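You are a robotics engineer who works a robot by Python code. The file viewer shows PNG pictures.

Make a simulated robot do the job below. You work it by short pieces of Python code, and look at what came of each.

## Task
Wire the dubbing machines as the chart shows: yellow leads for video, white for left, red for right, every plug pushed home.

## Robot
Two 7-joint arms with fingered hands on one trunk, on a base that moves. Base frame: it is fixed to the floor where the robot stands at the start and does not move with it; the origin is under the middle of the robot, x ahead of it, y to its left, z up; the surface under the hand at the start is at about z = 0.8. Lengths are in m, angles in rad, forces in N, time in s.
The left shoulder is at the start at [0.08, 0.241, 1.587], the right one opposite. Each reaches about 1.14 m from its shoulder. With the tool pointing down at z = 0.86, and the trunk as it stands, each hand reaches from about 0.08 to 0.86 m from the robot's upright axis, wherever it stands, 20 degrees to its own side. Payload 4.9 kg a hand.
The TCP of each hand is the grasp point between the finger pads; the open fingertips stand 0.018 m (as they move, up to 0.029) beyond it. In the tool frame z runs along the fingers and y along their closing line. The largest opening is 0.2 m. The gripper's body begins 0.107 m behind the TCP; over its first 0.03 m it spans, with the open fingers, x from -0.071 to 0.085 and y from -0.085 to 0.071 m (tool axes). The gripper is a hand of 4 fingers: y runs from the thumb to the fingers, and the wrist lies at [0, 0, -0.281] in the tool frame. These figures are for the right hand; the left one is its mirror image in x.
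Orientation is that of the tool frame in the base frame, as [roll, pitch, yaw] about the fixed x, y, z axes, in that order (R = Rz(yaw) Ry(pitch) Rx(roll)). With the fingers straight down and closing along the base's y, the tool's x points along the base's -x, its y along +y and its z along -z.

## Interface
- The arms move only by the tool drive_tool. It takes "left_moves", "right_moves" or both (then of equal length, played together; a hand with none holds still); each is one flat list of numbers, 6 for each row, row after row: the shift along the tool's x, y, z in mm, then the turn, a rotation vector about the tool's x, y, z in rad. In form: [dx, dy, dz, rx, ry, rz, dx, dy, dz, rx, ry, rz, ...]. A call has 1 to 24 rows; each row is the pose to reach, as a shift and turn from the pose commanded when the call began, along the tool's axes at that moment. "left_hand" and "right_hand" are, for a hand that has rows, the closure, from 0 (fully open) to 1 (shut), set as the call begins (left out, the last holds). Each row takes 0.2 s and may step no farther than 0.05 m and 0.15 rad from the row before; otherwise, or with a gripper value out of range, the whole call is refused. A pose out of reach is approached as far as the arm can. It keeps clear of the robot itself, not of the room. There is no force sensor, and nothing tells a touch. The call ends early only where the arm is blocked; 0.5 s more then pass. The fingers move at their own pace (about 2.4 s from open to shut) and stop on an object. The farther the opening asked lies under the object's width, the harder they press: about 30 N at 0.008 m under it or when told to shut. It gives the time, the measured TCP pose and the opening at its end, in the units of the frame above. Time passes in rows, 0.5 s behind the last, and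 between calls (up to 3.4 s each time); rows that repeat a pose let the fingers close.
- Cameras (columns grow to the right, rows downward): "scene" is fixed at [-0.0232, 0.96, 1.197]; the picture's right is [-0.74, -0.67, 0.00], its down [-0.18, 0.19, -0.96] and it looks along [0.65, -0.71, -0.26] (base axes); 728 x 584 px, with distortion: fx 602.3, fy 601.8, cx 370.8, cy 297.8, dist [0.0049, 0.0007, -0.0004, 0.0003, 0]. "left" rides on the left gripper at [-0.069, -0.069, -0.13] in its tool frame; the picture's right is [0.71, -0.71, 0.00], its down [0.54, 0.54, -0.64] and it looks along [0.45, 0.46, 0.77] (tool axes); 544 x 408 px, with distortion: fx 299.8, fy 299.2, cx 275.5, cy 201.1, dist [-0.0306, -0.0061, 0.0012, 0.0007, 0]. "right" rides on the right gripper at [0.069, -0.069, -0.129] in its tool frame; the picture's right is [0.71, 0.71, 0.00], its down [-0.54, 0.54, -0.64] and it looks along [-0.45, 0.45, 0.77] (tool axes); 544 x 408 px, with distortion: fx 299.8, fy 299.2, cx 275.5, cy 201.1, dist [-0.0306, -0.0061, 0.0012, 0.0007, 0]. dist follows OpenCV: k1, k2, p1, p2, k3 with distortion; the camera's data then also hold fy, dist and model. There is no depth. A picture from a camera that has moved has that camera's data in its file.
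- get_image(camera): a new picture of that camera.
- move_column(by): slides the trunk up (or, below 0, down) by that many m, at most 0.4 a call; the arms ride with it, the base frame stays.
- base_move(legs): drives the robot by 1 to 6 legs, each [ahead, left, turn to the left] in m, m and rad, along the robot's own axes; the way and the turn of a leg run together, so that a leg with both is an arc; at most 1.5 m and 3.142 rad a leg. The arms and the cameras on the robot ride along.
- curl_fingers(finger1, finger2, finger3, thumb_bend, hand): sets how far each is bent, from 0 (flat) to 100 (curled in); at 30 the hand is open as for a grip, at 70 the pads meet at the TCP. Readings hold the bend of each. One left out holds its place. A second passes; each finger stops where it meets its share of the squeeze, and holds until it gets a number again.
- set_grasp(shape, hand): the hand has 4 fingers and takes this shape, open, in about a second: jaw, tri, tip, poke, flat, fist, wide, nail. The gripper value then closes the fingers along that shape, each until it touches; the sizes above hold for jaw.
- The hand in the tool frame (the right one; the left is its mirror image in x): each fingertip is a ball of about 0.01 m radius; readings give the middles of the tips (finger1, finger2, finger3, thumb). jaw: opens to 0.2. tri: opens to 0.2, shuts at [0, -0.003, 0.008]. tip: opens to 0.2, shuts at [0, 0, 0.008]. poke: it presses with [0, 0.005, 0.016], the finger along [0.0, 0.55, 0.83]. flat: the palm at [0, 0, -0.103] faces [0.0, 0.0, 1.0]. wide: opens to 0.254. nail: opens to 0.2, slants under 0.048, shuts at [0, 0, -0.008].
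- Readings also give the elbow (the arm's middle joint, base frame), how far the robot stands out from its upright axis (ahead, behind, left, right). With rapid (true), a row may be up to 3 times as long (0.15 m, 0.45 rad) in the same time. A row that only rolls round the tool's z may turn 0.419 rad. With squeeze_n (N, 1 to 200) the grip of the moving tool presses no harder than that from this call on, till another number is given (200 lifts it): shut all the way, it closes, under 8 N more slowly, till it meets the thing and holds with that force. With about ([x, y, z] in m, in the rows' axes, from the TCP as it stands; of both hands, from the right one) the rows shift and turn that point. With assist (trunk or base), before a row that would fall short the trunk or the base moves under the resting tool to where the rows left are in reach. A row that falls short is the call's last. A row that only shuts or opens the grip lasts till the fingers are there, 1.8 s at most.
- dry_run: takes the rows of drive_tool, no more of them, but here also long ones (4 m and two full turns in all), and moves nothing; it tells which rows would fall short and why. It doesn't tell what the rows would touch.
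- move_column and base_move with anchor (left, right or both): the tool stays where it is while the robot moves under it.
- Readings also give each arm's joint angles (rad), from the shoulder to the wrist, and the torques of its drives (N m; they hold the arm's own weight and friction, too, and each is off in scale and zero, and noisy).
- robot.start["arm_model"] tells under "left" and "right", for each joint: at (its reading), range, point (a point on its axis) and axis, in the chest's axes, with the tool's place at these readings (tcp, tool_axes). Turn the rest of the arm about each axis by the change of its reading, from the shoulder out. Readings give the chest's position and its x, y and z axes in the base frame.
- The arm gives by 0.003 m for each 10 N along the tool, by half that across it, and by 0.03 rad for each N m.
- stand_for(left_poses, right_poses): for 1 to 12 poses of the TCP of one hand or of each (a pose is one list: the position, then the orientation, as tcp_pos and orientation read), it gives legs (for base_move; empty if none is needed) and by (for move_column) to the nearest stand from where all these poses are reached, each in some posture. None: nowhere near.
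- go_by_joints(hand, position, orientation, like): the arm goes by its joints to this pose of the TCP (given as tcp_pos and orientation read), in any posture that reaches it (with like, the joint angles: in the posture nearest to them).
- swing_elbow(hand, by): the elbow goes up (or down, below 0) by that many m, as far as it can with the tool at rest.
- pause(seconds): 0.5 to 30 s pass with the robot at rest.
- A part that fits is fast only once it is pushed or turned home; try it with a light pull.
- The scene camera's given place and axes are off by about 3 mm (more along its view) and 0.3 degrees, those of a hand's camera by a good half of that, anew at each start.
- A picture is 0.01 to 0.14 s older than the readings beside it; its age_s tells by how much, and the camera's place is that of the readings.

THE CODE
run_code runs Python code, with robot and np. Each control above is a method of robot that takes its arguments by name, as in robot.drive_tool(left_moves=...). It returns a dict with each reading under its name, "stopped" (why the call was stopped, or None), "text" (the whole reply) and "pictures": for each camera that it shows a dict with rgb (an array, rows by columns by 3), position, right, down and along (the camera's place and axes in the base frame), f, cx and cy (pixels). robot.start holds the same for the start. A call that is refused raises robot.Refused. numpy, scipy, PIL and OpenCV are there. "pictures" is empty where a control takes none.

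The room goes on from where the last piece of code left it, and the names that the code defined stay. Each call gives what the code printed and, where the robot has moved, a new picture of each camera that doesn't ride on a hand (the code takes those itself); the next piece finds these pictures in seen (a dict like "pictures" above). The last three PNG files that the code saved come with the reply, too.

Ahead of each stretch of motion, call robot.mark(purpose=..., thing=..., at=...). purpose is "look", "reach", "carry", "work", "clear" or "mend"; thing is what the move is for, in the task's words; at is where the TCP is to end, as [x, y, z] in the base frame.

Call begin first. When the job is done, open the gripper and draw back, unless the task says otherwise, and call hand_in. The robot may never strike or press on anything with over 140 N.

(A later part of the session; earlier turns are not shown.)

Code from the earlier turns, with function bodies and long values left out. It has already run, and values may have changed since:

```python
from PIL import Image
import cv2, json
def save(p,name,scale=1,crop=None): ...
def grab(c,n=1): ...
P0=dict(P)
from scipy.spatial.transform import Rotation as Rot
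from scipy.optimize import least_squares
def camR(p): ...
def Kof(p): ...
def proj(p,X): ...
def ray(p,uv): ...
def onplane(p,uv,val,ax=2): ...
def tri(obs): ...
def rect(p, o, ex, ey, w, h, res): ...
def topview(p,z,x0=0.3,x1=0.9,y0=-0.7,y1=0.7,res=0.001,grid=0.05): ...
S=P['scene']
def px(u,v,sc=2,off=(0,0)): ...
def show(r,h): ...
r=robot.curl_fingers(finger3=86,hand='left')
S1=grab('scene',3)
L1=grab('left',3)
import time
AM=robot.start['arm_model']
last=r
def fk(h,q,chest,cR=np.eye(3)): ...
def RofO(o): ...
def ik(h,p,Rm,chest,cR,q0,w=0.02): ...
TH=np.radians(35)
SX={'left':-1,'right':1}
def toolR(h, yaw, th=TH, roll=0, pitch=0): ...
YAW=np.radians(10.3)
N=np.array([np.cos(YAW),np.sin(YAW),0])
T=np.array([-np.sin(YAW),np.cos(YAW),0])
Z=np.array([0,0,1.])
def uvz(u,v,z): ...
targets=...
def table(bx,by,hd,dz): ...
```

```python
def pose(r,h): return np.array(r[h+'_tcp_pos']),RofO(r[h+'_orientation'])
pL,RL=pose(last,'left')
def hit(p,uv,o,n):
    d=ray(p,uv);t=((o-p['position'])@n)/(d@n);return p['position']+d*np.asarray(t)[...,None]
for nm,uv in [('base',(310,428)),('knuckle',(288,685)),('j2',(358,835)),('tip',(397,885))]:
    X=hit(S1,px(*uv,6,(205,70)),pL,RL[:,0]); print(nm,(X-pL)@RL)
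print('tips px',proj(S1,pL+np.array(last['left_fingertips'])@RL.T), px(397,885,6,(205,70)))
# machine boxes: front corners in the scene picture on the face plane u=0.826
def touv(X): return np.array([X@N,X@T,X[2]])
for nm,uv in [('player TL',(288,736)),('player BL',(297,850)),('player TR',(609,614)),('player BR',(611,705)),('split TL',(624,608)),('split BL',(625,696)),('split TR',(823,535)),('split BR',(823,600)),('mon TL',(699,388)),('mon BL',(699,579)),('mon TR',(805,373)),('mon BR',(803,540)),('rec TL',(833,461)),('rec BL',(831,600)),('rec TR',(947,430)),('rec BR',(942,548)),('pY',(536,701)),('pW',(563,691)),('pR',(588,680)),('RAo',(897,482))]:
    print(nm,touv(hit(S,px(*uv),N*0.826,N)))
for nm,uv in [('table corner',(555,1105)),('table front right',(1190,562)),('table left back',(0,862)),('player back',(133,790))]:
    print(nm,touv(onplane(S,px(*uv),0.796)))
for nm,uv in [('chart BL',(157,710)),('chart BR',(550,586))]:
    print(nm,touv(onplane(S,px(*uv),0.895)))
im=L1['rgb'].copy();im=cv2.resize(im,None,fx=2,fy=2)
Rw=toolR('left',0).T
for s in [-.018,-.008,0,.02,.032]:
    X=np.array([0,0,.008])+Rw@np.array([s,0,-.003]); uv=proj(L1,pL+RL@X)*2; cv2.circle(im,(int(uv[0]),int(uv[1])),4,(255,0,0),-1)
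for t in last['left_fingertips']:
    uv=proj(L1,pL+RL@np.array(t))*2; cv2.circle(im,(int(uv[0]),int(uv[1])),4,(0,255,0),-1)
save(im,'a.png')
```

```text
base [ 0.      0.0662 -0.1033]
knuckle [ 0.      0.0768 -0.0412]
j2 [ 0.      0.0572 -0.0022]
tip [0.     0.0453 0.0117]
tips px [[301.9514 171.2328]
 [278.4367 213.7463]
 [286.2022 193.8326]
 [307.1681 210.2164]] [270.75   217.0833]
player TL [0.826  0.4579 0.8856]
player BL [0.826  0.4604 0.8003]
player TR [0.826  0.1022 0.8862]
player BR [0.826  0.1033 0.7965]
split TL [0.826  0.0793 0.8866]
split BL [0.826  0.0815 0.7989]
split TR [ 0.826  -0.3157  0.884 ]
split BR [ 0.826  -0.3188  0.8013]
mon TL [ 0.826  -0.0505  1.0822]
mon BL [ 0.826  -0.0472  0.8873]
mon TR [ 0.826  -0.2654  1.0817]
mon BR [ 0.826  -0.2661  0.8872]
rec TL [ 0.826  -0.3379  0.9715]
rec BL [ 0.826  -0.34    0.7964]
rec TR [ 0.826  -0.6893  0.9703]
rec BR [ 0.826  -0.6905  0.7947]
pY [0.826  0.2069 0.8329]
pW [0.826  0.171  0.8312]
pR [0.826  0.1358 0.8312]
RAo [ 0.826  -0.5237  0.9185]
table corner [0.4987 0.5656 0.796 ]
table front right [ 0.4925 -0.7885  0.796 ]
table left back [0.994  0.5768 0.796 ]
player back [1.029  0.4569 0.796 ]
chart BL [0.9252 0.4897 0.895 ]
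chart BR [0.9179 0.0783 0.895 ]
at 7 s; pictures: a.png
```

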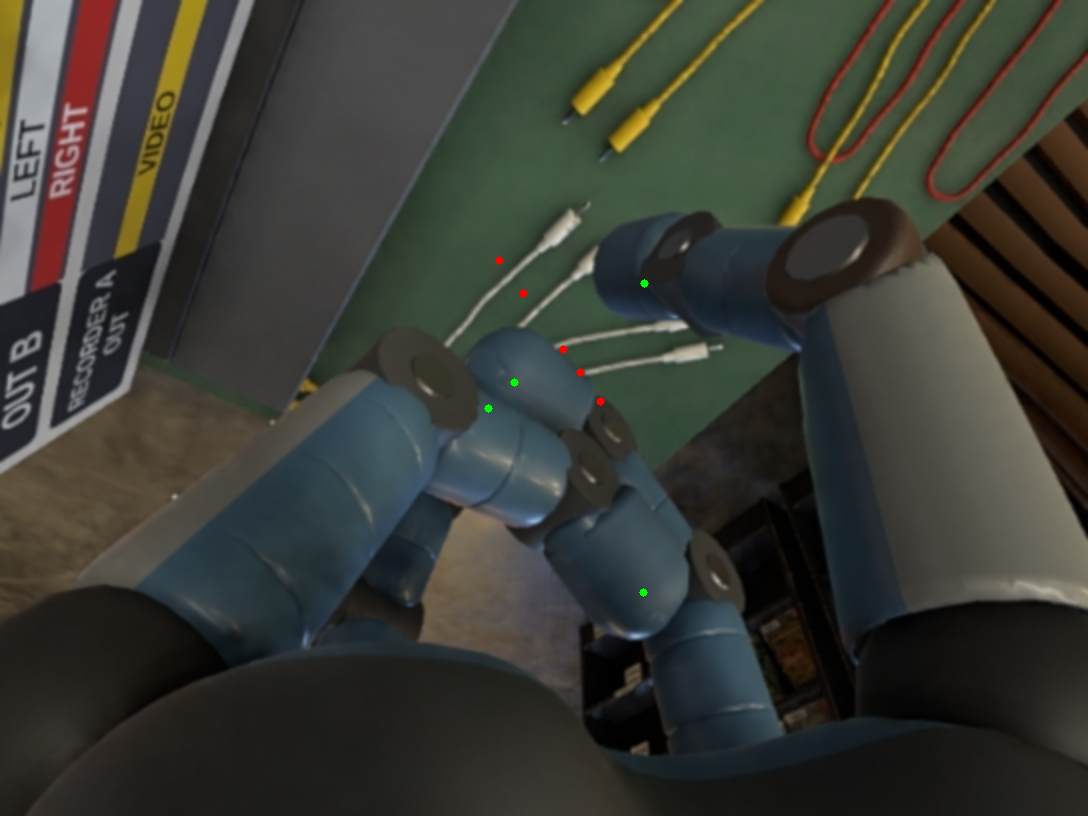

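```python
from scipy.spatial.transform import Slerp
from scipy.interpolate import CubicSpline,PchipInterpolator
PIN=np.array([0,0,0.008])
cmd={'left':(np.array([0.7254,0.3263,1.0833]),RofO([3.1405,-0.002,3.141])),'right':(np.array([0.6244,-0.236,1.162]),RofO([-3.141,-0.001,3.141]))}
def G(h,c,yaw,roll=0,pitch=0,th=TH):
    Rm=toolR(h,np.radians(yaw),th,np.radians(roll),np.radians(pitch)); return (np.asarray(c,float)-Rm@PIN,Rm)
def pinch(ps): return ps[0]+ps[1]@PIN
def dense(start,wps,M=400):
    ps=[start]+list(wps)
    P_=np.array([p[0] for p in ps]);Rs=Rot.from_matrix([p[1] for p in ps])
    seg=[max(np.linalg.norm(P_[i+1]-P_[i]),(Rs[i].inv()*Rs[i+1]).magnitude()*0.3,1e-5) for i in range(len(wps))]
    s=np.r_[0,np.cumsum(seg)];t=np.linspace(0,s[-1],M);t[-1]=s[-1]
    return (PchipInterpolator(s,P_)(t),Slerp(s,Rs)(t))
def plan(h,wps,n=None,v=0.042,w=0.13,end=0.35):
    Pd,Rd=dense(cmd[h],wps)
    d=np.maximum(np.linalg.norm(np.diff(Pd,axis=0),axis=1)/v,(Rd[:-1].inv()*Rd[1:]).magnitude()/w)
    c=np.r_[0,np.cumsum(d)]
    # ease: slower at both ends
    sp=np.minimum(1,np.minimum(0.5+0.6*c,end+0.6*(c[-1]-c)));tt=np.r_[0,np.cumsum(d/sp[1:])]
    n0=max(1,int(np.ceil(tt[-1]-1e-6)))
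    if n=='ask': return n0
    n=n or n0
    idx=np.interp(np.arange(1,n+1)/n*tt[-1],tt,np.arange(len(tt)))
    out=[]
    for f in idx:
        i=min(int(f),len(Pd)-2);a=f-i
        out.append((Pd[i]*(1-a)+Pd[i+1]*a,(Rd[i]*Rot.from_rotvec(a*(Rd[i].inv()*Rd[i+1]).as_rotvec())).as_matrix()))
    out[-1]=wps[-1]
    return out
def rows(h,poses):
    p0,R0=cmd[h];o=[]
    for p,Rm in poses: o+=list((R0.T@(p-p0))*1000)+list(Rot.from_matrix(R0.T@Rm).as_rotvec())
    return [round(float(x),5) for x in o]
LOG=[]
def go(left=None,right=None,dry=False,v=0.042,w=0.13,end=0.35,hold=0,fuse=0.3,quiet=False,**kw):
    global last
    W={h:x for h,x in (('left',left),('right',right)) if x is not None}
    W={h:(x if isinstance(x,list) else [x]) for h,x in W.items()}
    n=max(plan(h,x,'ask',v,w,end) for h,x in W.items())
    PL={h:plan(h,x,n,v,w,end)+[x[-1]]*hold for h,x in W.items()};n+=hold
    if dry:
        k=np.unique(np.linspace(0,n-1,min(n,24)).round().astype(int))
        r=robot.dry_run(**{h+'_moves':rows(h,[PL[h][i] for i in k]) for h in W}); print(n,'rows;',r['text']); return PL
    nc=int(np.ceil(n/24));sz=int(np.ceil(n/nc))
    for a in range(0,n,sz):
        r=robot.drive_tool(**{h+'_moves':rows(h,PL[h][a:a+sz]) for h in W},**kw);last=r
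        for h in W: cmd[h]=PL[h][min(a+sz,n)-1]
        if r['stopped']:
            print('STOPPED',r['stopped'])
            for h in W: cmd[h]=pose(r,h)
            return r
    for h in W:
        p,Rm=pose(r,h);e=p-cmd[h][0];er=Rot.from_matrix(Rm@cmd[h][1].T).as_rotvec()
        LOG.append((h,r['clock'],e,er))
        if not quiet: print(h,'t %.1f'%r['clock'],'pinch uvz',touv(pinch((p,Rm))),'err mm',np.round(touv(e)*1000,1),'rot mrad',np.round(er*1000),'q',np.round(r[h+'_joint angles'],2))
        if fuse: cmd[h]=(cmd[h][0]+fuse*e,Rot.from_rotvec(fuse*er).as_matrix()@cmd[h][1])
    return r
BX,BY,HD,DZ=0.12,-0.08,0.18,-0.2
def pre(ps):
    Rz=Rot.from_euler('z',HD+0.003).as_matrix()
    return (Rz.T@(ps[0]-np.array([BX,BY,DZ]))+np.array([0.0015,0,0]),Rz.T@ps[1])
hovR=G('right',[0.70,0.275,0.91],90);hovL=G('left',[0.62,0.53,0.93],-90)
print(pre(hovR)[0],pre(hovL)[0])
PL=go(left=pre(hovL),right=pre(hovR),dry=True)
```

```text
[0.6356 0.239  1.1166] [0.605  0.5133 1.1366]
16 rows; every row is in reach
left fingertips at the last pose, as now bent (base frame): [[0.616, 0.566, 1.168], [0.635, 0.504, 1.129], [0.606, 0.513, 1.161], [0.576, 0.515, 1.129]]
right fingertips at the last pose, as now bent (base frame): [[0.651, 0.332, 1.174], [0.742, 0.224, 1.111], [0.619, 0.156, 1.049], [0.527, 0.264, 1.111]]
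at 7 s; pictures: scene
```

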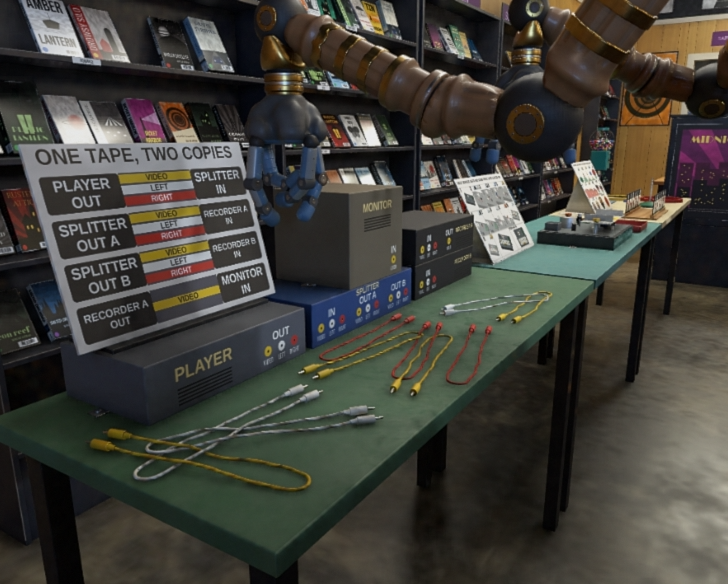

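```python
V=[]  # views kept for calibration
def snap(cams=('scene','left','right'),n=3,tag=''):
    o={}
    for c in cams:
        p=grab(c,n);p['cam']=c;p['read']=last;p['tag']=tag;p['id']=len(V);V.append(p);o[c]=p
    return o
for c in P0: P0[c].update(cam=c,read=robot.start,tag='start',id=len(V));V.append(P0[c])
for p,c in ((S1,'scene'),(L1,'left')): p.update(cam=c,read=last,tag='tuck',id=len(V));V.append(p)
robot.mark(purpose='reach',thing='yellow lead for Player OUT to Splitter IN',at=list(hovR[0]))
last=robot.curl_fingers(finger1=100,finger3=60,finger2=62,thumb_bend=62,hand='right');show(last,'right')
go(left=pre(hovL),right=pre(hovR));show(last,'right')
A1=snap(tag='pre')
last=robot.curl_fingers(finger3=87,finger2=65,thumb_bend=65,hand='right');show(last,'right')
last=robot.base_move(legs=[[0.112,-0.09,0.183]]);print(last['stopped'],last['robot x, y, heading'],last['stands out'])
A2=snap(tag='based')
for h in cmd: show(last,h)
save(A2['left'],'a.png',2);save(A2['right'],'b.png',2)
```

```text
right t 9.3 stopped None pos [0.6228, -0.2359, 1.1639] ori [-3.141, -0.001, 3.141] w 0.0191 fingers bend [72.0, 62.0, 60.0, 62.0] 
  tips [[0.0125, -0.0002, -0.0027], [0.0005, 0.0307, 0.0084], [-0.0355, -0.0001, 0.0084], [0.0001, -0.0297, 0.0077]] 
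  q [0.897, 0.82, -1.288, 1.939, 0.894, -2.019, -0.803] elbow [0.3203, -0.4796, 1.2909]
left t 13.8 pinch uvz [0.6878 0.3923 1.129 ] err mm [ 2.4 -0.3 -1.1] rot mrad [-5. -5. -3.] q [ 0.    1.26  1.66  1.32 -1.27 -2.02 -1.54]
right t 13.8 pinch uvz [0.6693 0.1274 1.1114] err mm [-0.4  1.6  1.3] rot mrad [ 2. -1. -3.] q [ 0.19  0.69 -1.13  1.62  0.84 -1.3   1.25]
right t 13.8 stopped None pos [0.6349, 0.2405, 1.1179] ori [3.141, -0.613, 1.385] w 0.0614 fingers bend [100.0, 62.0, 60.0, 62.0] 
  tips [[-0.0256, -0.0005, -0.0578], [0.0005, 0.0307, 0.0084], [-0.0355, -0.0001, 0.0084], [0.0001, -0.0297, 0.0077]] 
  q [0.188, 0.691, -1.126, 1.621, 0.838, -1.304, 1.251] elbow [0.3801, -0.2589, 1.2543]
right t 15.1 stopped None pos [0.6351, 0.2405, 1.1178] ori [-3.141, -0.611, 1.389] w 0.0591 fingers bend [100.0, 65.0, 82.0, 68.0] 
  tips [[-0.0256, -0.0005, -0.0578], [-0.0005, 0.0239, 0.0089], [0.0098, 0.0002, -0.0182], [0.0006, -0.0218, 0.0082]] 
  q [0.187, 0.691, -1.126, 1.62, 0.84, -1.304, 1.25] elbow [0.3811, -0.2572, 1.2565]
None [0.1232, -0.0813, 0.193] [0.707, 0.3, 0.734, 0.337]
left t 17.2 stopped None pos [0.6232, 0.5379, 1.1349] ori [3.138, 0.614, 1.569] w 0.0571 fingers bend [100.0, 62.0, 84.0, 63.0] 
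  tips [[0.0246, -0.0001, -0.0574], [-0.0002, 0.0297, 0.008], [-0.0154, -0.0001, -0.0201], [-0.0006, -0.0257, 0.005]] 
  q [0.002, 1.264, 1.663, 1.323, -1.267, -2.023, -1.545] elbow [0.5659, 0.2907, 1.4439]
right t 17.2 stopped None pos [0.7023, 0.2735, 1.1163] ori [-3.141, -0.61, 1.573] w 0.0553 fingers bend [100.0, 65.0, 85.0, 66.0] 
  tips [[-0.025, -0.0007, -0.0584], [0.0008, 0.022, 0.0079], [0.0157, 0.0002, -0.0217], [0.0002, -0.0187, 0.0048]] 
  q [0.188, 0.691, -1.124, 1.62, 0.84, -1.304, 1.25] elbow [0.5454, -0.2665, 1.2518]
at 17 s; pictures: scene, a.png, b.png
```

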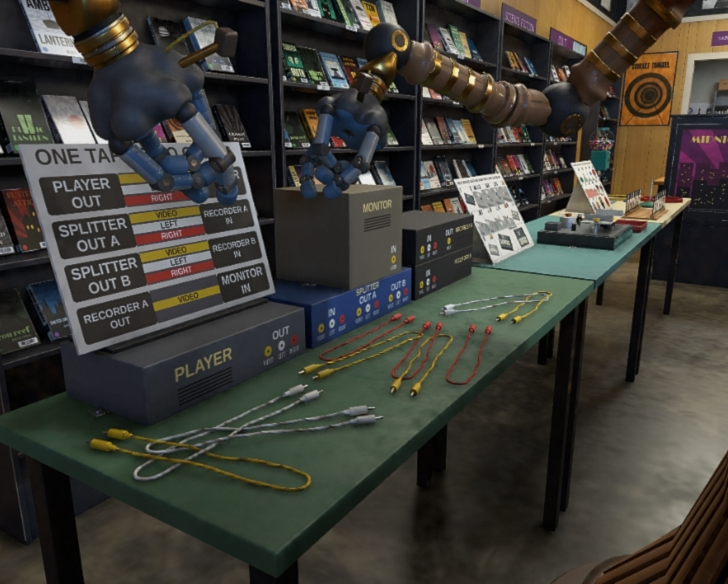

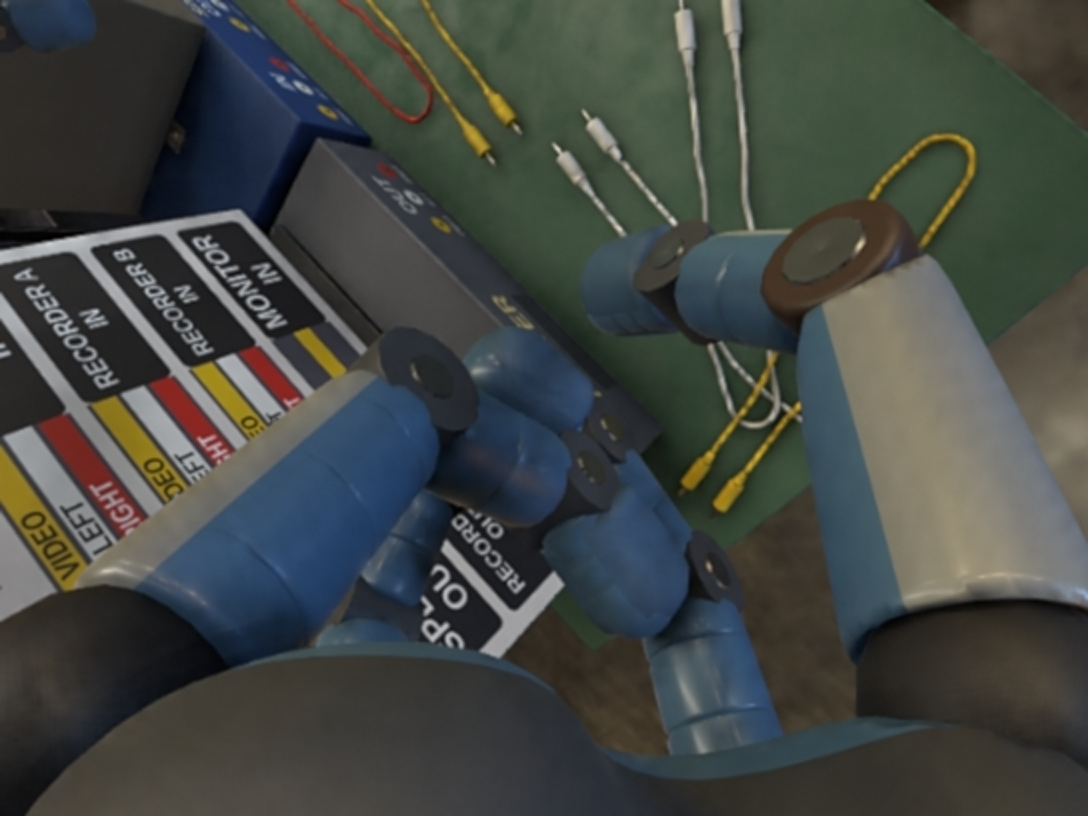

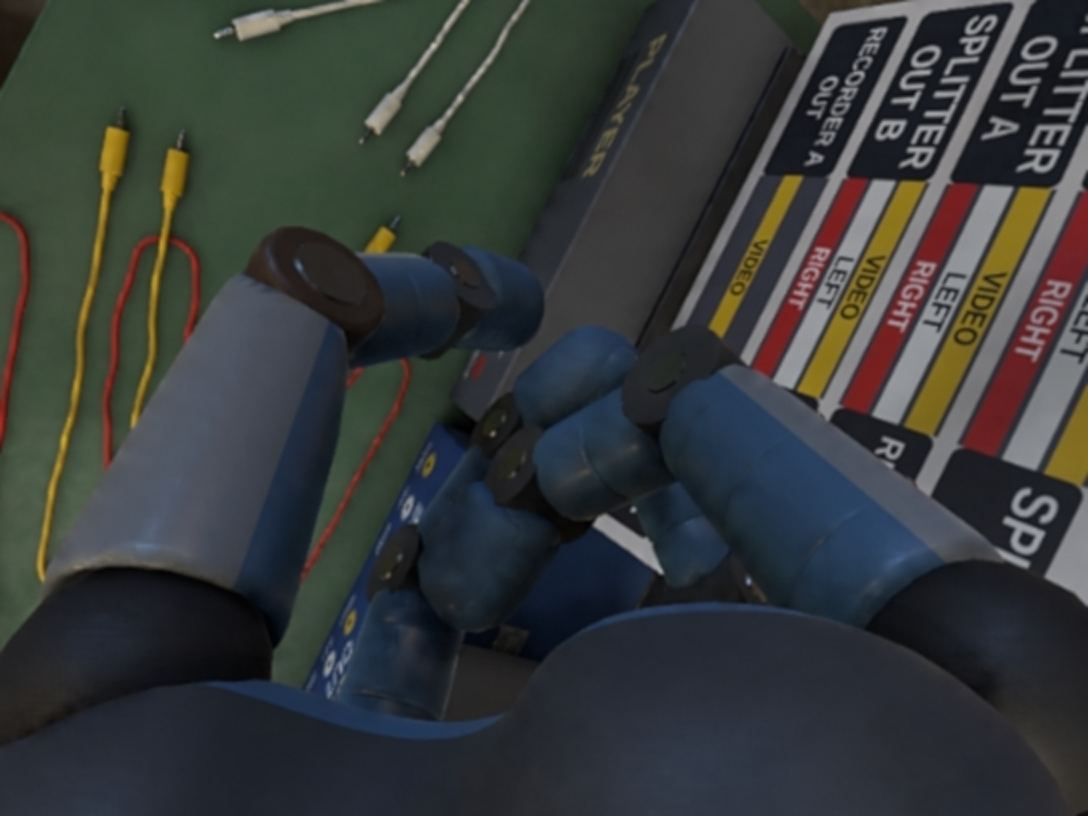

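```python
last=robot.curl_fingers(finger3=82,finger2=65,thumb_bend=65,hand='right');show(last,'right')
last=robot.curl_fingers(finger3=82,finger2=65,thumb_bend=65,hand='left');show(last,'left')
last=robot.move_column(by=-0.2);print(last['stopped'],last['chest position'])
A3=snap(tag='low')
for h in cmd: show(last,h); cmd[h]=pose(last,h)
save(A3['left'],'a.png',2);save(A3['right'],'b.png',2)
```

```text
right t 18.0 stopped None pos [0.7008, 0.2736, 1.1168] ori [3.141, -0.61, 1.573] w 0.0551 fingers bend [100.0, 65.0, 82.0, 66.0] 
  tips [[-0.025, -0.0007, -0.0584], [0.0008, 0.022, 0.0079], [0.0117, -0.0004, -0.0145], [0.0002, -0.0187, 0.0048]] 
  q [0.187, 0.691, -1.126, 1.621, 0.84, -1.304, 1.25] elbow [0.5448, -0.2645, 1.2517]
left t 19.5 stopped None pos [0.6231, 0.5384, 1.1376] ori [3.138, 0.614, 1.57] w 0.0552 fingers bend [100.0, 65.0, 82.0, 66.0] 
  tips [[0.0246, -0.0001, -0.0574], [-0.0005, 0.0217, 0.0076], [-0.0119, 0.0005, -0.0139], [-0.0002, -0.0189, 0.0044]] 
  q [0.0, 1.264, 1.662, 1.325, -1.267, -2.025, -1.545] elbow [0.5626, 0.2893, 1.4466]
None [0.1296, -0.0762, 1.3852]
left t 22.5 stopped None pos [0.6227, 0.5361, 0.9384] ori [3.138, 0.614, 1.57] w 0.0552 fingers bend [100.0, 65.0, 82.0, 66.0] 
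  tips [[0.0246, -0.0001, -0.0574], [-0.0005, 0.0217, 0.0076], [-0.0119, 0.0005, -0.0139], [-0.0002, -0.0189, 0.0044]] 
  q [0.0, 1.272, 1.67, 1.323, -1.278, -2.018, -1.545] elbow [0.5674, 0.2909, 1.2497]
right t 22.5 stopped None pos [0.7002, 0.2736, 0.9187] ori [3.142, -0.611, 1.576] w 0.0551 fingers bend [100.0, 65.0, 82.0, 66.0] 
  tips [[-0.025, -0.0007, -0.0584], [0.0008, 0.022, 0.0079], [0.0117, -0.0004, -0.0145], [0.0002, -0.0187, 0.0048]] 
  q [0.187, 0.695, -1.124, 1.618, 0.843, -1.304, 1.25] elbow [0.5449, -0.2643, 1.0566]
at 23 s; pictures: scene, a.png, b.png
```

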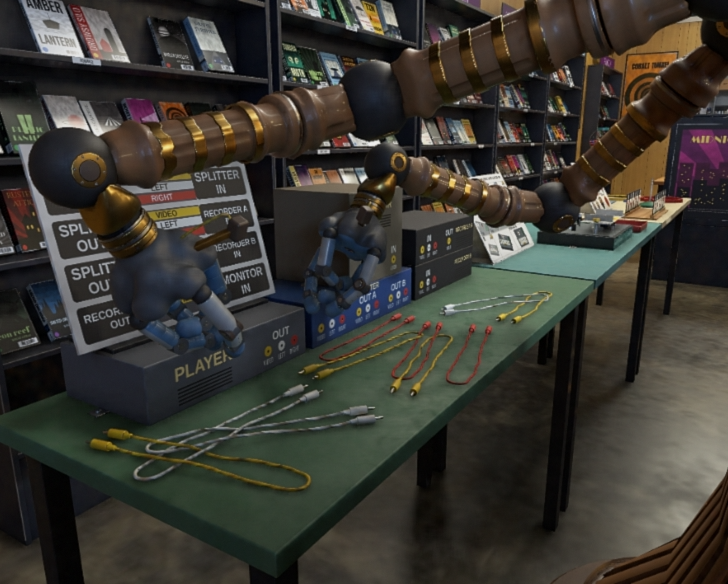

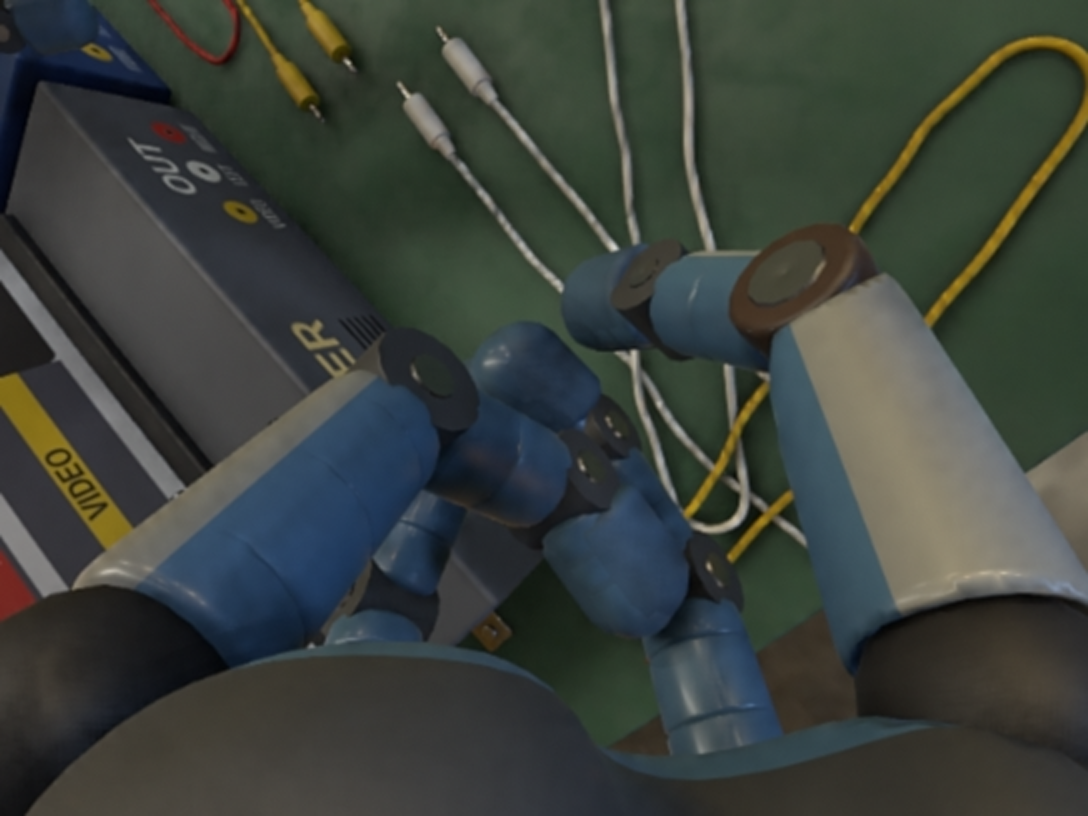

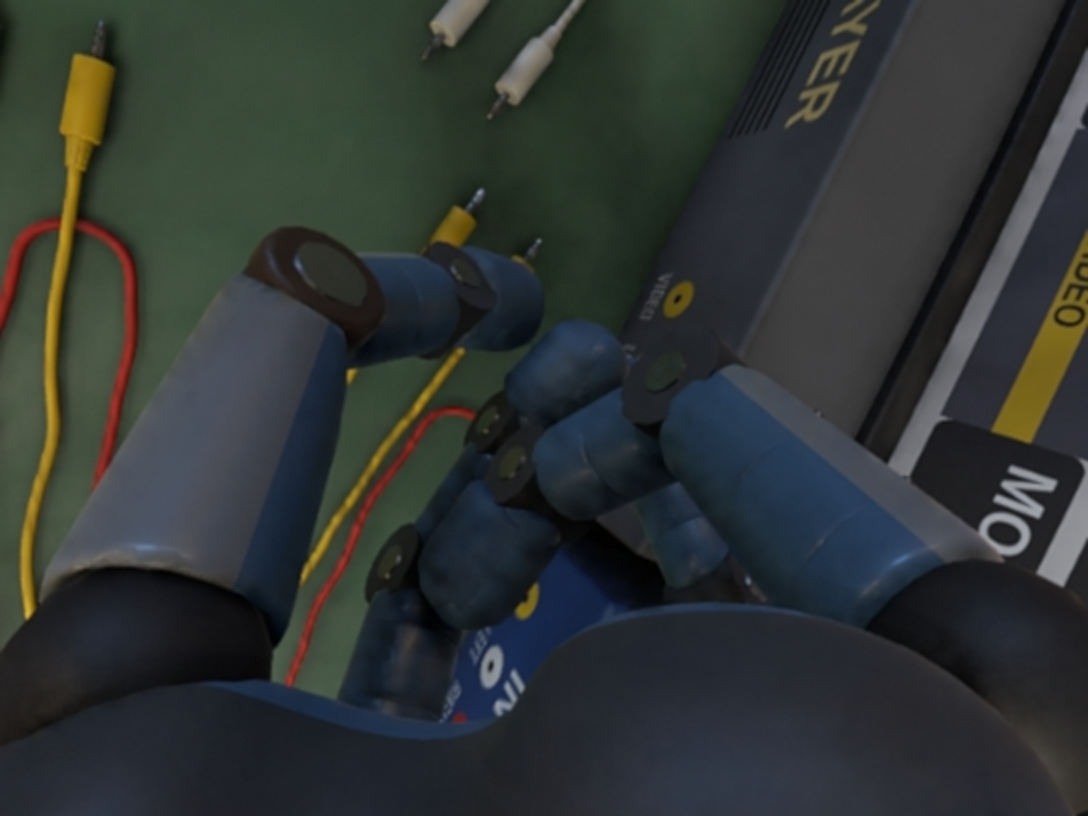

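```python
from scipy.special import erf
def sdpoly(poly,Q):
    # signed distance (px) of points Q to a convex polygon, negative inside
    hull=cv2.convexHull(poly.astype(np.float32),returnPoints=False)[:,0];A=poly[hull];B=np.roll(A,-1,0)
    E=B-A;Ln=np.maximum((E**2).sum(1),1e-12)
    dx=Q[:,None,0]-A[None,:,0];dy=Q[:,None,1]-A[None,:,1]
    t=np.clip((dx*E[:,0]+dy*E[:,1])/Ln,0,1)
    d=np.sqrt(((dx-t*E[:,0])**2+(dy-t*E[:,1])**2).min(1))
    cr=E[:,0]*dy-E[:,1]*dx
    ins=(cr>=0).all(1)|(cr<=0).all(1)
    return np.where(ins,-d,d)
def Phi(x): return .5*(1+erf(x/np.sqrt(2)))
ANG=np.linspace(0,2*np.pi,20,endpoint=False)
def circ(c,d,r):
    a=np.cross(d,Z);a/=np.linalg.norm(a);b=np.cross(a,d)
    return c+r*1.008*(np.cos(ANG)[:,None]*a+np.sin(ANG)[:,None]*b)
def cover(poly,Q,sg):
    # blurred cover; thin shapes keep their true area
    d=sdpoly(poly,Q);w=min(cv2.minAreaRect(poly.astype(np.float32))[1])
    return Phi(-d/sg)-Phi((-d-w)/sg)
def roi(p,poly,m):
    H,W=p['rgb'].shape[:2]
    if not np.isfinite(poly).all(): return np.zeros((0,2))
    x0,y0=np.maximum(np.floor(poly.min(0)-m),0).astype(int);x1,y1=np.minimum(np.ceil(poly.max(0)+m),[W-1,H-1]).astype(int)
    if x1<=x0 or y1<=y0: return np.zeros((0,2))
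    I,J=np.meshgrid(np.arange(x0,x1+1),np.arange(y0,y1+1));Q=np.c_[I.ravel(),J.ravel()].astype(float)
    return Q[sdpoly(poly,Q)<m]
def pix(p,Q): return p['rgb'][Q[:,1].astype(int),Q[:,0].astype(int)].astype(float)
def handcaps(r,h):
    # capsules of the fingers in the tool frame
    tp=np.array(r[h+'_fingertips']);s=SX[h];o=[]
    for i,e in enumerate([np.array([s,0,0.]),np.array([0,1.,0]),np.array([-s,0,0.]),np.array([0,-1.,0])]):
        rt=tp[i]@e;zt=tp[i][2];b=np.array([0.055,-0.108])
        def ch(q):
            a=np.cumsum([q[0],q[1],0.55*q[1]]);Ls=np.array([0.063,0.040,0.025])
            return b+np.cumsum(np.c_[-np.sin(a),np.cos(a)]*Ls[:,None],0)
        q=least_squares(lambda q:ch(q)[-1]-[rt,zt],[0,0.7]).x;J=np.vstack([b,ch(q)])
        J3=[e*j[0]+Z*j[1] for j in J]
        o+=[(J3[0],J3[1],0.0135),(J3[1],J3[2],0.012),(J3[2],J3[3],0.0115)]
    o.append((np.array([0,0,-0.125]),np.array([0,0,-0.125]),0.0))
    return o
def segdist(o,D,a,b):
    # distance of rays (o,D) to the segment a-b, and depth of nearest point
    ts=np.linspace(0,1,9);X=a+ts[:,None]*(b-a)-o
    dep=D@X.T;dist=np.sqrt(np.maximum((X**2).sum(1)[None]-dep**2,0));k=dist.argmin(1);i=np.arange(len(D))
    return dist[i,k],dep[i,k]
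def occl(p,Q,depth=9,m=0.001,hands=('left','right')):
    if len(Q)==0: return np.zeros(0,bool)
    D=ray(p,Q).reshape(-1,3);o=np.asarray(p['position']);M=np.zeros(len(Q),bool)
    for h in hands:
        pp,Rm=p.get('hp',{}).get(h) or pose(p['read'],h)
        key=('caps',h)
        if key not in p['read']: p['read'][key]=handcaps(p['read'],h)
        for a,b,rad in p['read'][key][:-1]:
            d,dep=segdist(o,D,pp+Rm@a,pp+Rm@b);M|=(d<rad+m)&(dep>0)&(dep<depth+0.02)
        d,dep=segdist(o,D,pp+Rm@[0,0,-0.14],pp+Rm@[0,0,-0.2]);M|=(d<(0.05 if p['cam']==h else 0.07))&(dep>0)&(dep<depth)
    return M
RS,RH=0.0095,0.0025
def fitsock(p,X,search=0,rs=None,extra=None):
    rs=rs or RS
    ring=proj(p,circ(X,N,rs));hole=proj(p,circ(X,N,RH));c=proj(p,X)
    if not np.isfinite(ring).all(): return None
    big=proj(p,circ(X,N,rs+0.002));sg=0.75
    def res(d,Q,Y):
        a=cover(ring+d,Q,sg);b=cover(hole+d,Q,sg);B=np.c_[1-a,a-b,b]
        co=np.linalg.lstsq(B,Y,rcond=None)[0];return (B@co-Y),co
    def region(d):
        Q=roi(p,big+d,1.5);n0=len(Q)
        if n0<20: return Q,0
        k=~occl(p,Q,np.linalg.norm(X-p['position'])-0.02)
        if extra is not None: k&=~extra(Q)
        return Q[k],k.mean()
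    d0=np.zeros(2)
    if search:
        best=-1
        for dx in np.arange(-search,search+.1,1.5):
            for dy in np.arange(-search,search+.1,1.5):
                d=np.array([dx,dy]);Q=roi(p,big+d,1.5)
                if len(Q)<20: continue
                Y=pix(p,Q);e,co=res(d,Q,Y);sc=(Y.var(0).sum()-e.var(0).sum())*(co[1].max()>co[0].max())
                if sc>best: best=sc;d0=d
    for it in range(2):
        Q,fr=region(d0)
        if len(Q)<20 or fr<0.5: return None
        Y=pix(p,Q);s=least_squares(lambda d:res(d,Q,Y)[0].ravel(),d0,diff_step=None,x_scale=1.0,jac='3-point');d0=s.x
    e,co=res(d0,Q,Y)
    return c+d0,1-e.var(0).sum()/Y.var(0).sum(),fr,co[1]
SK={}
for nm,v0,z in [('p',0.207,0.829),('in',0.0515,0.829),('a',-0.085,0.828),('b',-0.2205,0.826),('RB',-0.378,0.825),('RA',-0.378,0.915)]:
    for i,c in enumerate('YWR'): SK[nm+c]=uvz(0.826,v0-0.036*i,z)
SK['mon']=uvz(0.826,-0.2315,0.917);SK['RAo']=uvz(0.826,-0.524,0.915)
OB={}
for p in V:
    if p['cam']=='scene' and p['tag']!='start': continue
    H,W=p['rgb'].shape[:2];s=''
    for k,X in SK.items():
        c=proj(p,X)
        if not(6<c[0]<W-6 and 6<c[1]<H-6): continue
        D=X-p['position']
        if D@N/np.linalg.norm(D)<0.18: continue
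        f=fitsock(p,X,search=4.5)
        if f is None: continue
        s+=' %s(%.1f,%.1f q%.2f f%.1f)'%(k,*(f[0]-c),f[1],f[2])
        if f[1]>0.8 and f[2]>0.9: OB[(p['id'],k)]=f[0]
    print(p['id'],p['cam'],p['tag'],s)
```

```text
0 scene start  pY(-0.1,-1.7 q0.93 f1.0) pW(-0.1,-1.6 q0.94 f1.0) pR(-0.2,-1.3 q0.92 f1.0) inY(-0.5,-1.1 q0.94 f1.0) inW(-0.5,-1.0 q0.96 f1.0) inR(-0.5,-0.9 q0.91 f1.0) aY(-0.9,-1.0 q0.91 f1.0) aW(-0.9,-0.9 q0.95 f1.0) aR(-1.0,-0.8 q0.88 f1.0) bY(-1.0,-1.5 q0.92 f1.0) bW(-0.9,-1.4 q0.95 f1.0) bR(-1.0,-1.2 q0.76 f1.0) RBY(5.0,-4.1 q0.90 f1.0) RBW(-1.4,-1.2 q0.91 f1.0) RBR(-1.3,-1.3 q0.85 f1.0) RAY(5.2,-3.5 q0.90 f1.0) RAW(-1.3,-1.2 q0.93 f1.0) RAR(-1.3,-1.2 q0.73 f1.0) mon(-1.0,-1.1 q0.86 f1.0) RAo(0.3,-1.5 q0.79 f1.0)
1 left start 
2 right start  pY(5.7,0.7 q0.65 f0.8) inY(0.3,-1.7 q0.91 f1.0) inW(0.3,-1.9 q0.95 f1.0) inR(0.2,-2.2 q0.76 f1.0) aY(0.7,-1.7 q0.91 f1.0) aW(0.7,-1.9 q0.97 f1.0) aR(0.5,-2.1 q0.86 f1.0) bY(0.5,-1.7 q0.90 f1.0) bW(0.4,-1.9 q0.96 f1.0) bR(0.1,-2.3 q0.90 f1.0) RBY(0.8,-1.8 q0.94 f1.0) RBW(0.5,-2.2 q0.97 f1.0) RBR(0.2,-2.5 q0.88 f1.0) RAY(0.8,-1.5 q0.96 f1.0) RAW(0.4,-1.9 q0.98 f1.0) mon(0.7,-1.8 q0.91 f1.0)
4 left tuck 
6 left pre  pY(-4.4,-4.3 q0.88 f1.0) pW(-4.7,-4.6 q0.83 f1.0) pR(-3.9,2.8 q0.49 f1.0) inY(-4.8,-5.3 q0.84 f1.0) inW(-5.1,-5.5 q0.91 f1.0) inR(-2.7,2.4 q0.61 f1.0) aY(-5.1,-5.7 q0.81 f1.0) aW(6.1,2.2 q0.80 f1.0) aR(5.4,1.7 q0.82 f1.0) bY(-0.3,-4.5 q0.17 f1.0) bW(3.7,0.6 q0.80 f1.0) bR(2.9,0.1 q0.78 f1.0) RBY(5.5,7.3 q0.90 f1.0) mon(-0.0,-5.3 q0.36 f1.0)
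7 right pre  pY(-2.2,1.0 q0.91 f1.0) pW(-2.3,1.3 q0.92 f1.0) pR(-2.6,1.5 q0.89 f1.0) aR(2.5,5.6 q0.67 f0.9)
9 left based  pY(-4.1,-5.6 q0.91 f1.0) pW(-4.3,-5.9 q0.89 f1.0) pR(-4.9,1.4 q0.45 f1.0) inY(-4.5,-6.5 q0.90 f1.0) inW(-4.8,-6.8 q0.93 f1.0) inR(7.0,4.7 q0.92 f1.0) aY(-5.0,-7.1 q0.80 f1.0) aW(5.8,3.5 q0.89 f1.0)
10 right based  inY(-3.5,2.1 q0.88 f1.0) inW(-3.9,2.5 q0.96 f0.9) inR(-4.9,-3.5 q0.59 f0.6) aW(-4.6,3.1 q0.96 f0.8)
12 left low  pY(-9.2,-8.7 q0.95 f1.0) pW(-9.4,-9.3 q0.98 f1.0) pR(7.9,9.5 q0.96 f1.0) inY(3.6,-1.9 q0.33 f1.0) inW(5.3,5.5 q0.75 f0.8)
13 right low  pY(-2.8,1.6 q0.95 f1.0) inW(-5.1,3.8 q0.97 f0.7)
at 23 s; pictures: none, as the robot has not moved
```

```python
PG=dict(rb=0.0065,lb=0.027,rp=0.0017,lp=0.012,r1=0.0042,r2=0.0028,lr=0.011)
def dirv(yaw,pit=0): return np.array([np.cos(yaw)*np.cos(pit),np.sin(yaw)*np.cos(pit),np.sin(pit)])
def parts(p,c,d,g=None):
    g=g or PG;hb=g['lb']/2
    F=circ(c+hb*d,d,g['rb']);B=circ(c-hb*d,d,g['rb'])
    bar=proj(p,np.vstack([F,B]))
    pin=proj(p,np.vstack([circ(c+hb*d,d,g['rp']),circ(c+(hb+g['lp']-g['rp']*.7)*d,d,g['rp']),(c+(hb+g['lp'])*d)[None]]))
    rel=proj(p,np.vstack([circ(c-hb*d,d,g['r1']),circ(c-(hb+g['lr'])*d,d,g['r2'])]))
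    o=np.asarray(p['position'])
    if (o-c-hb*d)@d>0: return [('pin',pin),('face',proj(p,F)),('bar',bar),('rel',rel)]
    if (o-c+hb*d)@d<0: return [('rel',rel),('face',proj(p,B)),('bar',bar),('pin',pin)]
    return [('bar',bar),('pin',pin),('rel',rel)]
def plugroi(p,c,d,m=4,use_occl=True,extra=None):
    ps=parts(p,c,d);allp=np.vstack([x[1] for x in ps]);Q=roi(p,allp,m)
    if len(Q)==0: return Q
    k=np.min([sdpoly(x[1],Q) for x in ps],0)<m
    t=proj(p,c-(PG['lb']/2+PG['lr']-0.001)*d);c2=proj(p,c);k&=((Q-t)@(c2-t))>0
    Q=Q[k]
    if use_occl and len(Q): Q=Q[~occl(p,Q,np.linalg.norm(c-p['position']))]
    if extra is not None and len(Q): Q=Q[~extra(Q)]
    return Q
def plugres(p,c,d,Q,Y,g=None,bg=None,sg=0.75,full=False):
    ps=parts(p,c,d,g);c2=proj(p,c);a=proj(p,c+0.005*d)-c2;a/=np.linalg.norm(a);nrm=np.array([-a[1],a[0]])
    sc=p['f']/((c-p['position'])@p['along']);s0=(Q-c2)@nrm/sc;l=(Q-c2)@a/sc/0.03
    rem=np.ones(len(Q));cols=[]
    for nm,poly in ps:
        al=cover(poly,Q,sg);w=al*rem;rem=rem*(1-al)
        if nm=='bar':
            s=np.clip(s0/PG['rb'],-1,1);cols+=[w,w*s,w*s*s]
        elif nm=='rel':
            s=np.clip(s0/PG['r1'],-1,1);cols+=[w,w*s]
        else: cols+=[w]
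    if bg is None:
        s=s0/0.01;cols+=[rem,rem*s,rem*l,rem*np.exp(-l*l*3)];YY=Y
    else:
        YY=Y-rem[:,None]*bg;cols+=[rem*bg.mean(1)/100]
    B=np.stack(cols,1);co=np.linalg.solve(B.T@B+1e-3*np.eye(B.shape[1]),B.T@YY)
    return B@co-YY
def fitplug(p,c,yaw,search=0.0,use_occl=True,its=3):
    # plug lying level with its axis at height c[2]
    x=np.array([c[0],c[1],yaw]);z=c[2]
    if search:
        best=-1e9;st=max(0.002,np.linalg.norm(c-p['position'])/p['f']*1.5)
        for dx in np.arange(-search,search+1e-6,st):
            for dy in np.arange(-search,search+1e-6,st):
                cc=np.array([c[0]+dx,c[1]+dy,z]);Q=plugroi(p,cc,dirv(yaw),3,False)
                if len(Q)<40: continue
                Y=pix(p,Q);sc=Y.var(0).sum()-2*plugres(p,cc,dirv(yaw),Q,Y).var(0).sum()
                if sc>best: best=sc;x=np.array([cc[0],cc[1],yaw])
    for it in range(its):
        cc=np.array([x[0],x[1],z]);Q=plugroi(p,cc,dirv(x[2]),4,use_occl);n0=len(plugroi(p,cc,dirv(x[2]),4,False))
        if len(Q)<40: return None
        Y=pix(p,Q);x0=x.copy()
        s=least_squares(lambda e:plugres(p,np.array([x0[0]+(e[0]-1)*1e-3,x0[1]+(e[1]-1)*1e-3,z]),dirv(x0[2]+(e[2]-1)*.05),Q,Y).ravel(),np.ones(3),diff_step=0.02,loss='soft_l1',f_scale=12,max_nfev=12,xtol=1e-3)
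        x=x0+(s.x-1)*[1e-3,1e-3,.05]
        if np.abs(s.x-1).max()<0.3: break
    return np.array([x[0],x[1],z]),x[2],1-s.fun.var()*3/Y.var(0).sum(),len(Q)/n0
def overlay(p,items,cen,half=40,sc=8,socks=()):
    c=np.round(proj(p,cen)).astype(int);H,W=p['rgb'].shape[:2]
    x0=int(np.clip(c[0]-half,0,W-2*half));y0=int(np.clip(c[1]-half,0,H-2*half))
    im=cv2.resize(p['rgb'][y0:y0+2*half,x0:x0+2*half],None,fx=sc,fy=sc,interpolation=cv2.INTER_CUBIC)
    im=(255*(im/255.)**0.8).astype(np.uint8)
    def dr(poly,col):
        if not np.isfinite(poly).all(): return
        q=((poly-[x0,y0]+.5)*sc-.5);hl=cv2.convexHull(q.astype(np.float32))
        cv2.polylines(im,[np.round(hl*16).astype(np.int32)],True,col,1,cv2.LINE_AA,4)
    for cc,d in items:
        for nm,poly in parts(p,cc,d): dr(poly,(255,0,255))
    for X in socks: dr(proj(p,circ(X,N,RS)),(0,255,255));dr(proj(p,circ(X,N,RH)),(0,255,255))
    return im
def sheet(ims,name,cols=3):
    h=max(i.shape[0] for i in ims);w=max(i.shape[1] for i in ims);cols=min(cols,len(ims));rws=int(np.ceil(len(ims)/cols))
    o=np.zeros((h*rws,w*cols,3),np.uint8)
    for k,i in enumerate(ims): o[k//cols*h:k//cols*h+i.shape[0],k%cols*w:k%cols*w+i.shape[1]]=i
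    Image.fromarray(o).save(name)
# plug size from the nearest picture
p=V[13];c=onplane(p,px(86,100),0.802);t0=time.time()
f=fitplug(p,c,np.radians(113),0.002);print(f,time.time()-t0)
ims=[]
def fitgeo(p,c,yaw):
    Q=plugroi(p,c,dirv(yaw),5);Y=pix(p,Q);ks=['rb','lb','rp','lp','r1','r2']
    def un(e): return c+[e[0]*1e-3-1e-3,e[1]*1e-3-1e-3,0],dirv(yaw+(e[2]-1)*.05),dict(PG,**{k:v*1e-3 for k,v in zip(ks,e[3:9])}),e[9]
    s=least_squares(lambda e:plugres(p,*un(e)[:2],Q,Y,un(e)[2],sg=e[9]).ravel(),np.r_[1,1,1,[PG[k]*1e3 for k in ks],.8],diff_step=0.01,max_nfev=20)
    print(np.round(s.x,2))
for p,uv,yw in [(V[13],(86,100),113),(V[13],(524,72),-90),(V[12],(465,66),-90),(V[12],(424,120),-90),(V[12],(297,86),90),(V[1],(631,134),90)]:
    f=fitplug(p,onplane(p,px(*uv),0.802),np.radians(yw),0.002);print(f);fitgeo(p,f[0],f[1]);ims.append(overlay(p,[(f[0],dirv(f[1]))],f[0],40,5))
sheet(ims,'a.png')
```

```text
(array([0.5551, 0.2603, 0.802 ]), np.float64(1.9867590915529445), np.float64(0.9409064815063556), 1.0) 1.7133674621582031
(array([0.5551, 0.2603, 0.802 ]), np.float64(1.9867590915529445), np.float64(0.9409064815063556), 1.0)
[ 1.77  1.28  0.97  7.22 26.82 -3.84  5.84  4.87  3.35  1.04]
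(array([0.6624, 0.38  , 0.802 ]), np.float64(-1.5456858609731698), np.float64(0.9438439825081106), 1.0)
[ 0.54  0.83  0.74  5.76 28.66  0.98 10.51  3.52  2.75  1.06]
(array([0.6287, 0.3726, 0.802 ]), np.float64(-1.568050318308235), np.float64(0.9448259005595789), 1.0)
[ 0.75  0.71  1.11  6.05 26.24  0.86 13.84  3.9   2.24  0.73]
(array([0.6634, 0.3741, 0.802 ]), np.float64(-1.5747409300754664), np.float64(0.9462465261244771), 1.0)
[ 0.87  0.72  1.12  5.99 26.73  0.97 13.67  4.    2.31  0.72]
(array([0.7153, 0.2961, 0.802 ]), np.float64(1.570511760788412), np.float64(0.9311057768421768), 1.0)
[ 0.78  2.15  0.91  7.63 26.39  0.69 11.12  3.39  2.82  0.77]
(array([0.6805, 0.3037, 0.802 ]), np.float64(1.5886248922901995), np.float64(0.9669709425723351), 1.0)
[ 1.67  1.44  0.88  7.11 26.14  7.35  8.44  4.83  3.38  0.92]
at 23 s; pictures: a.png
```

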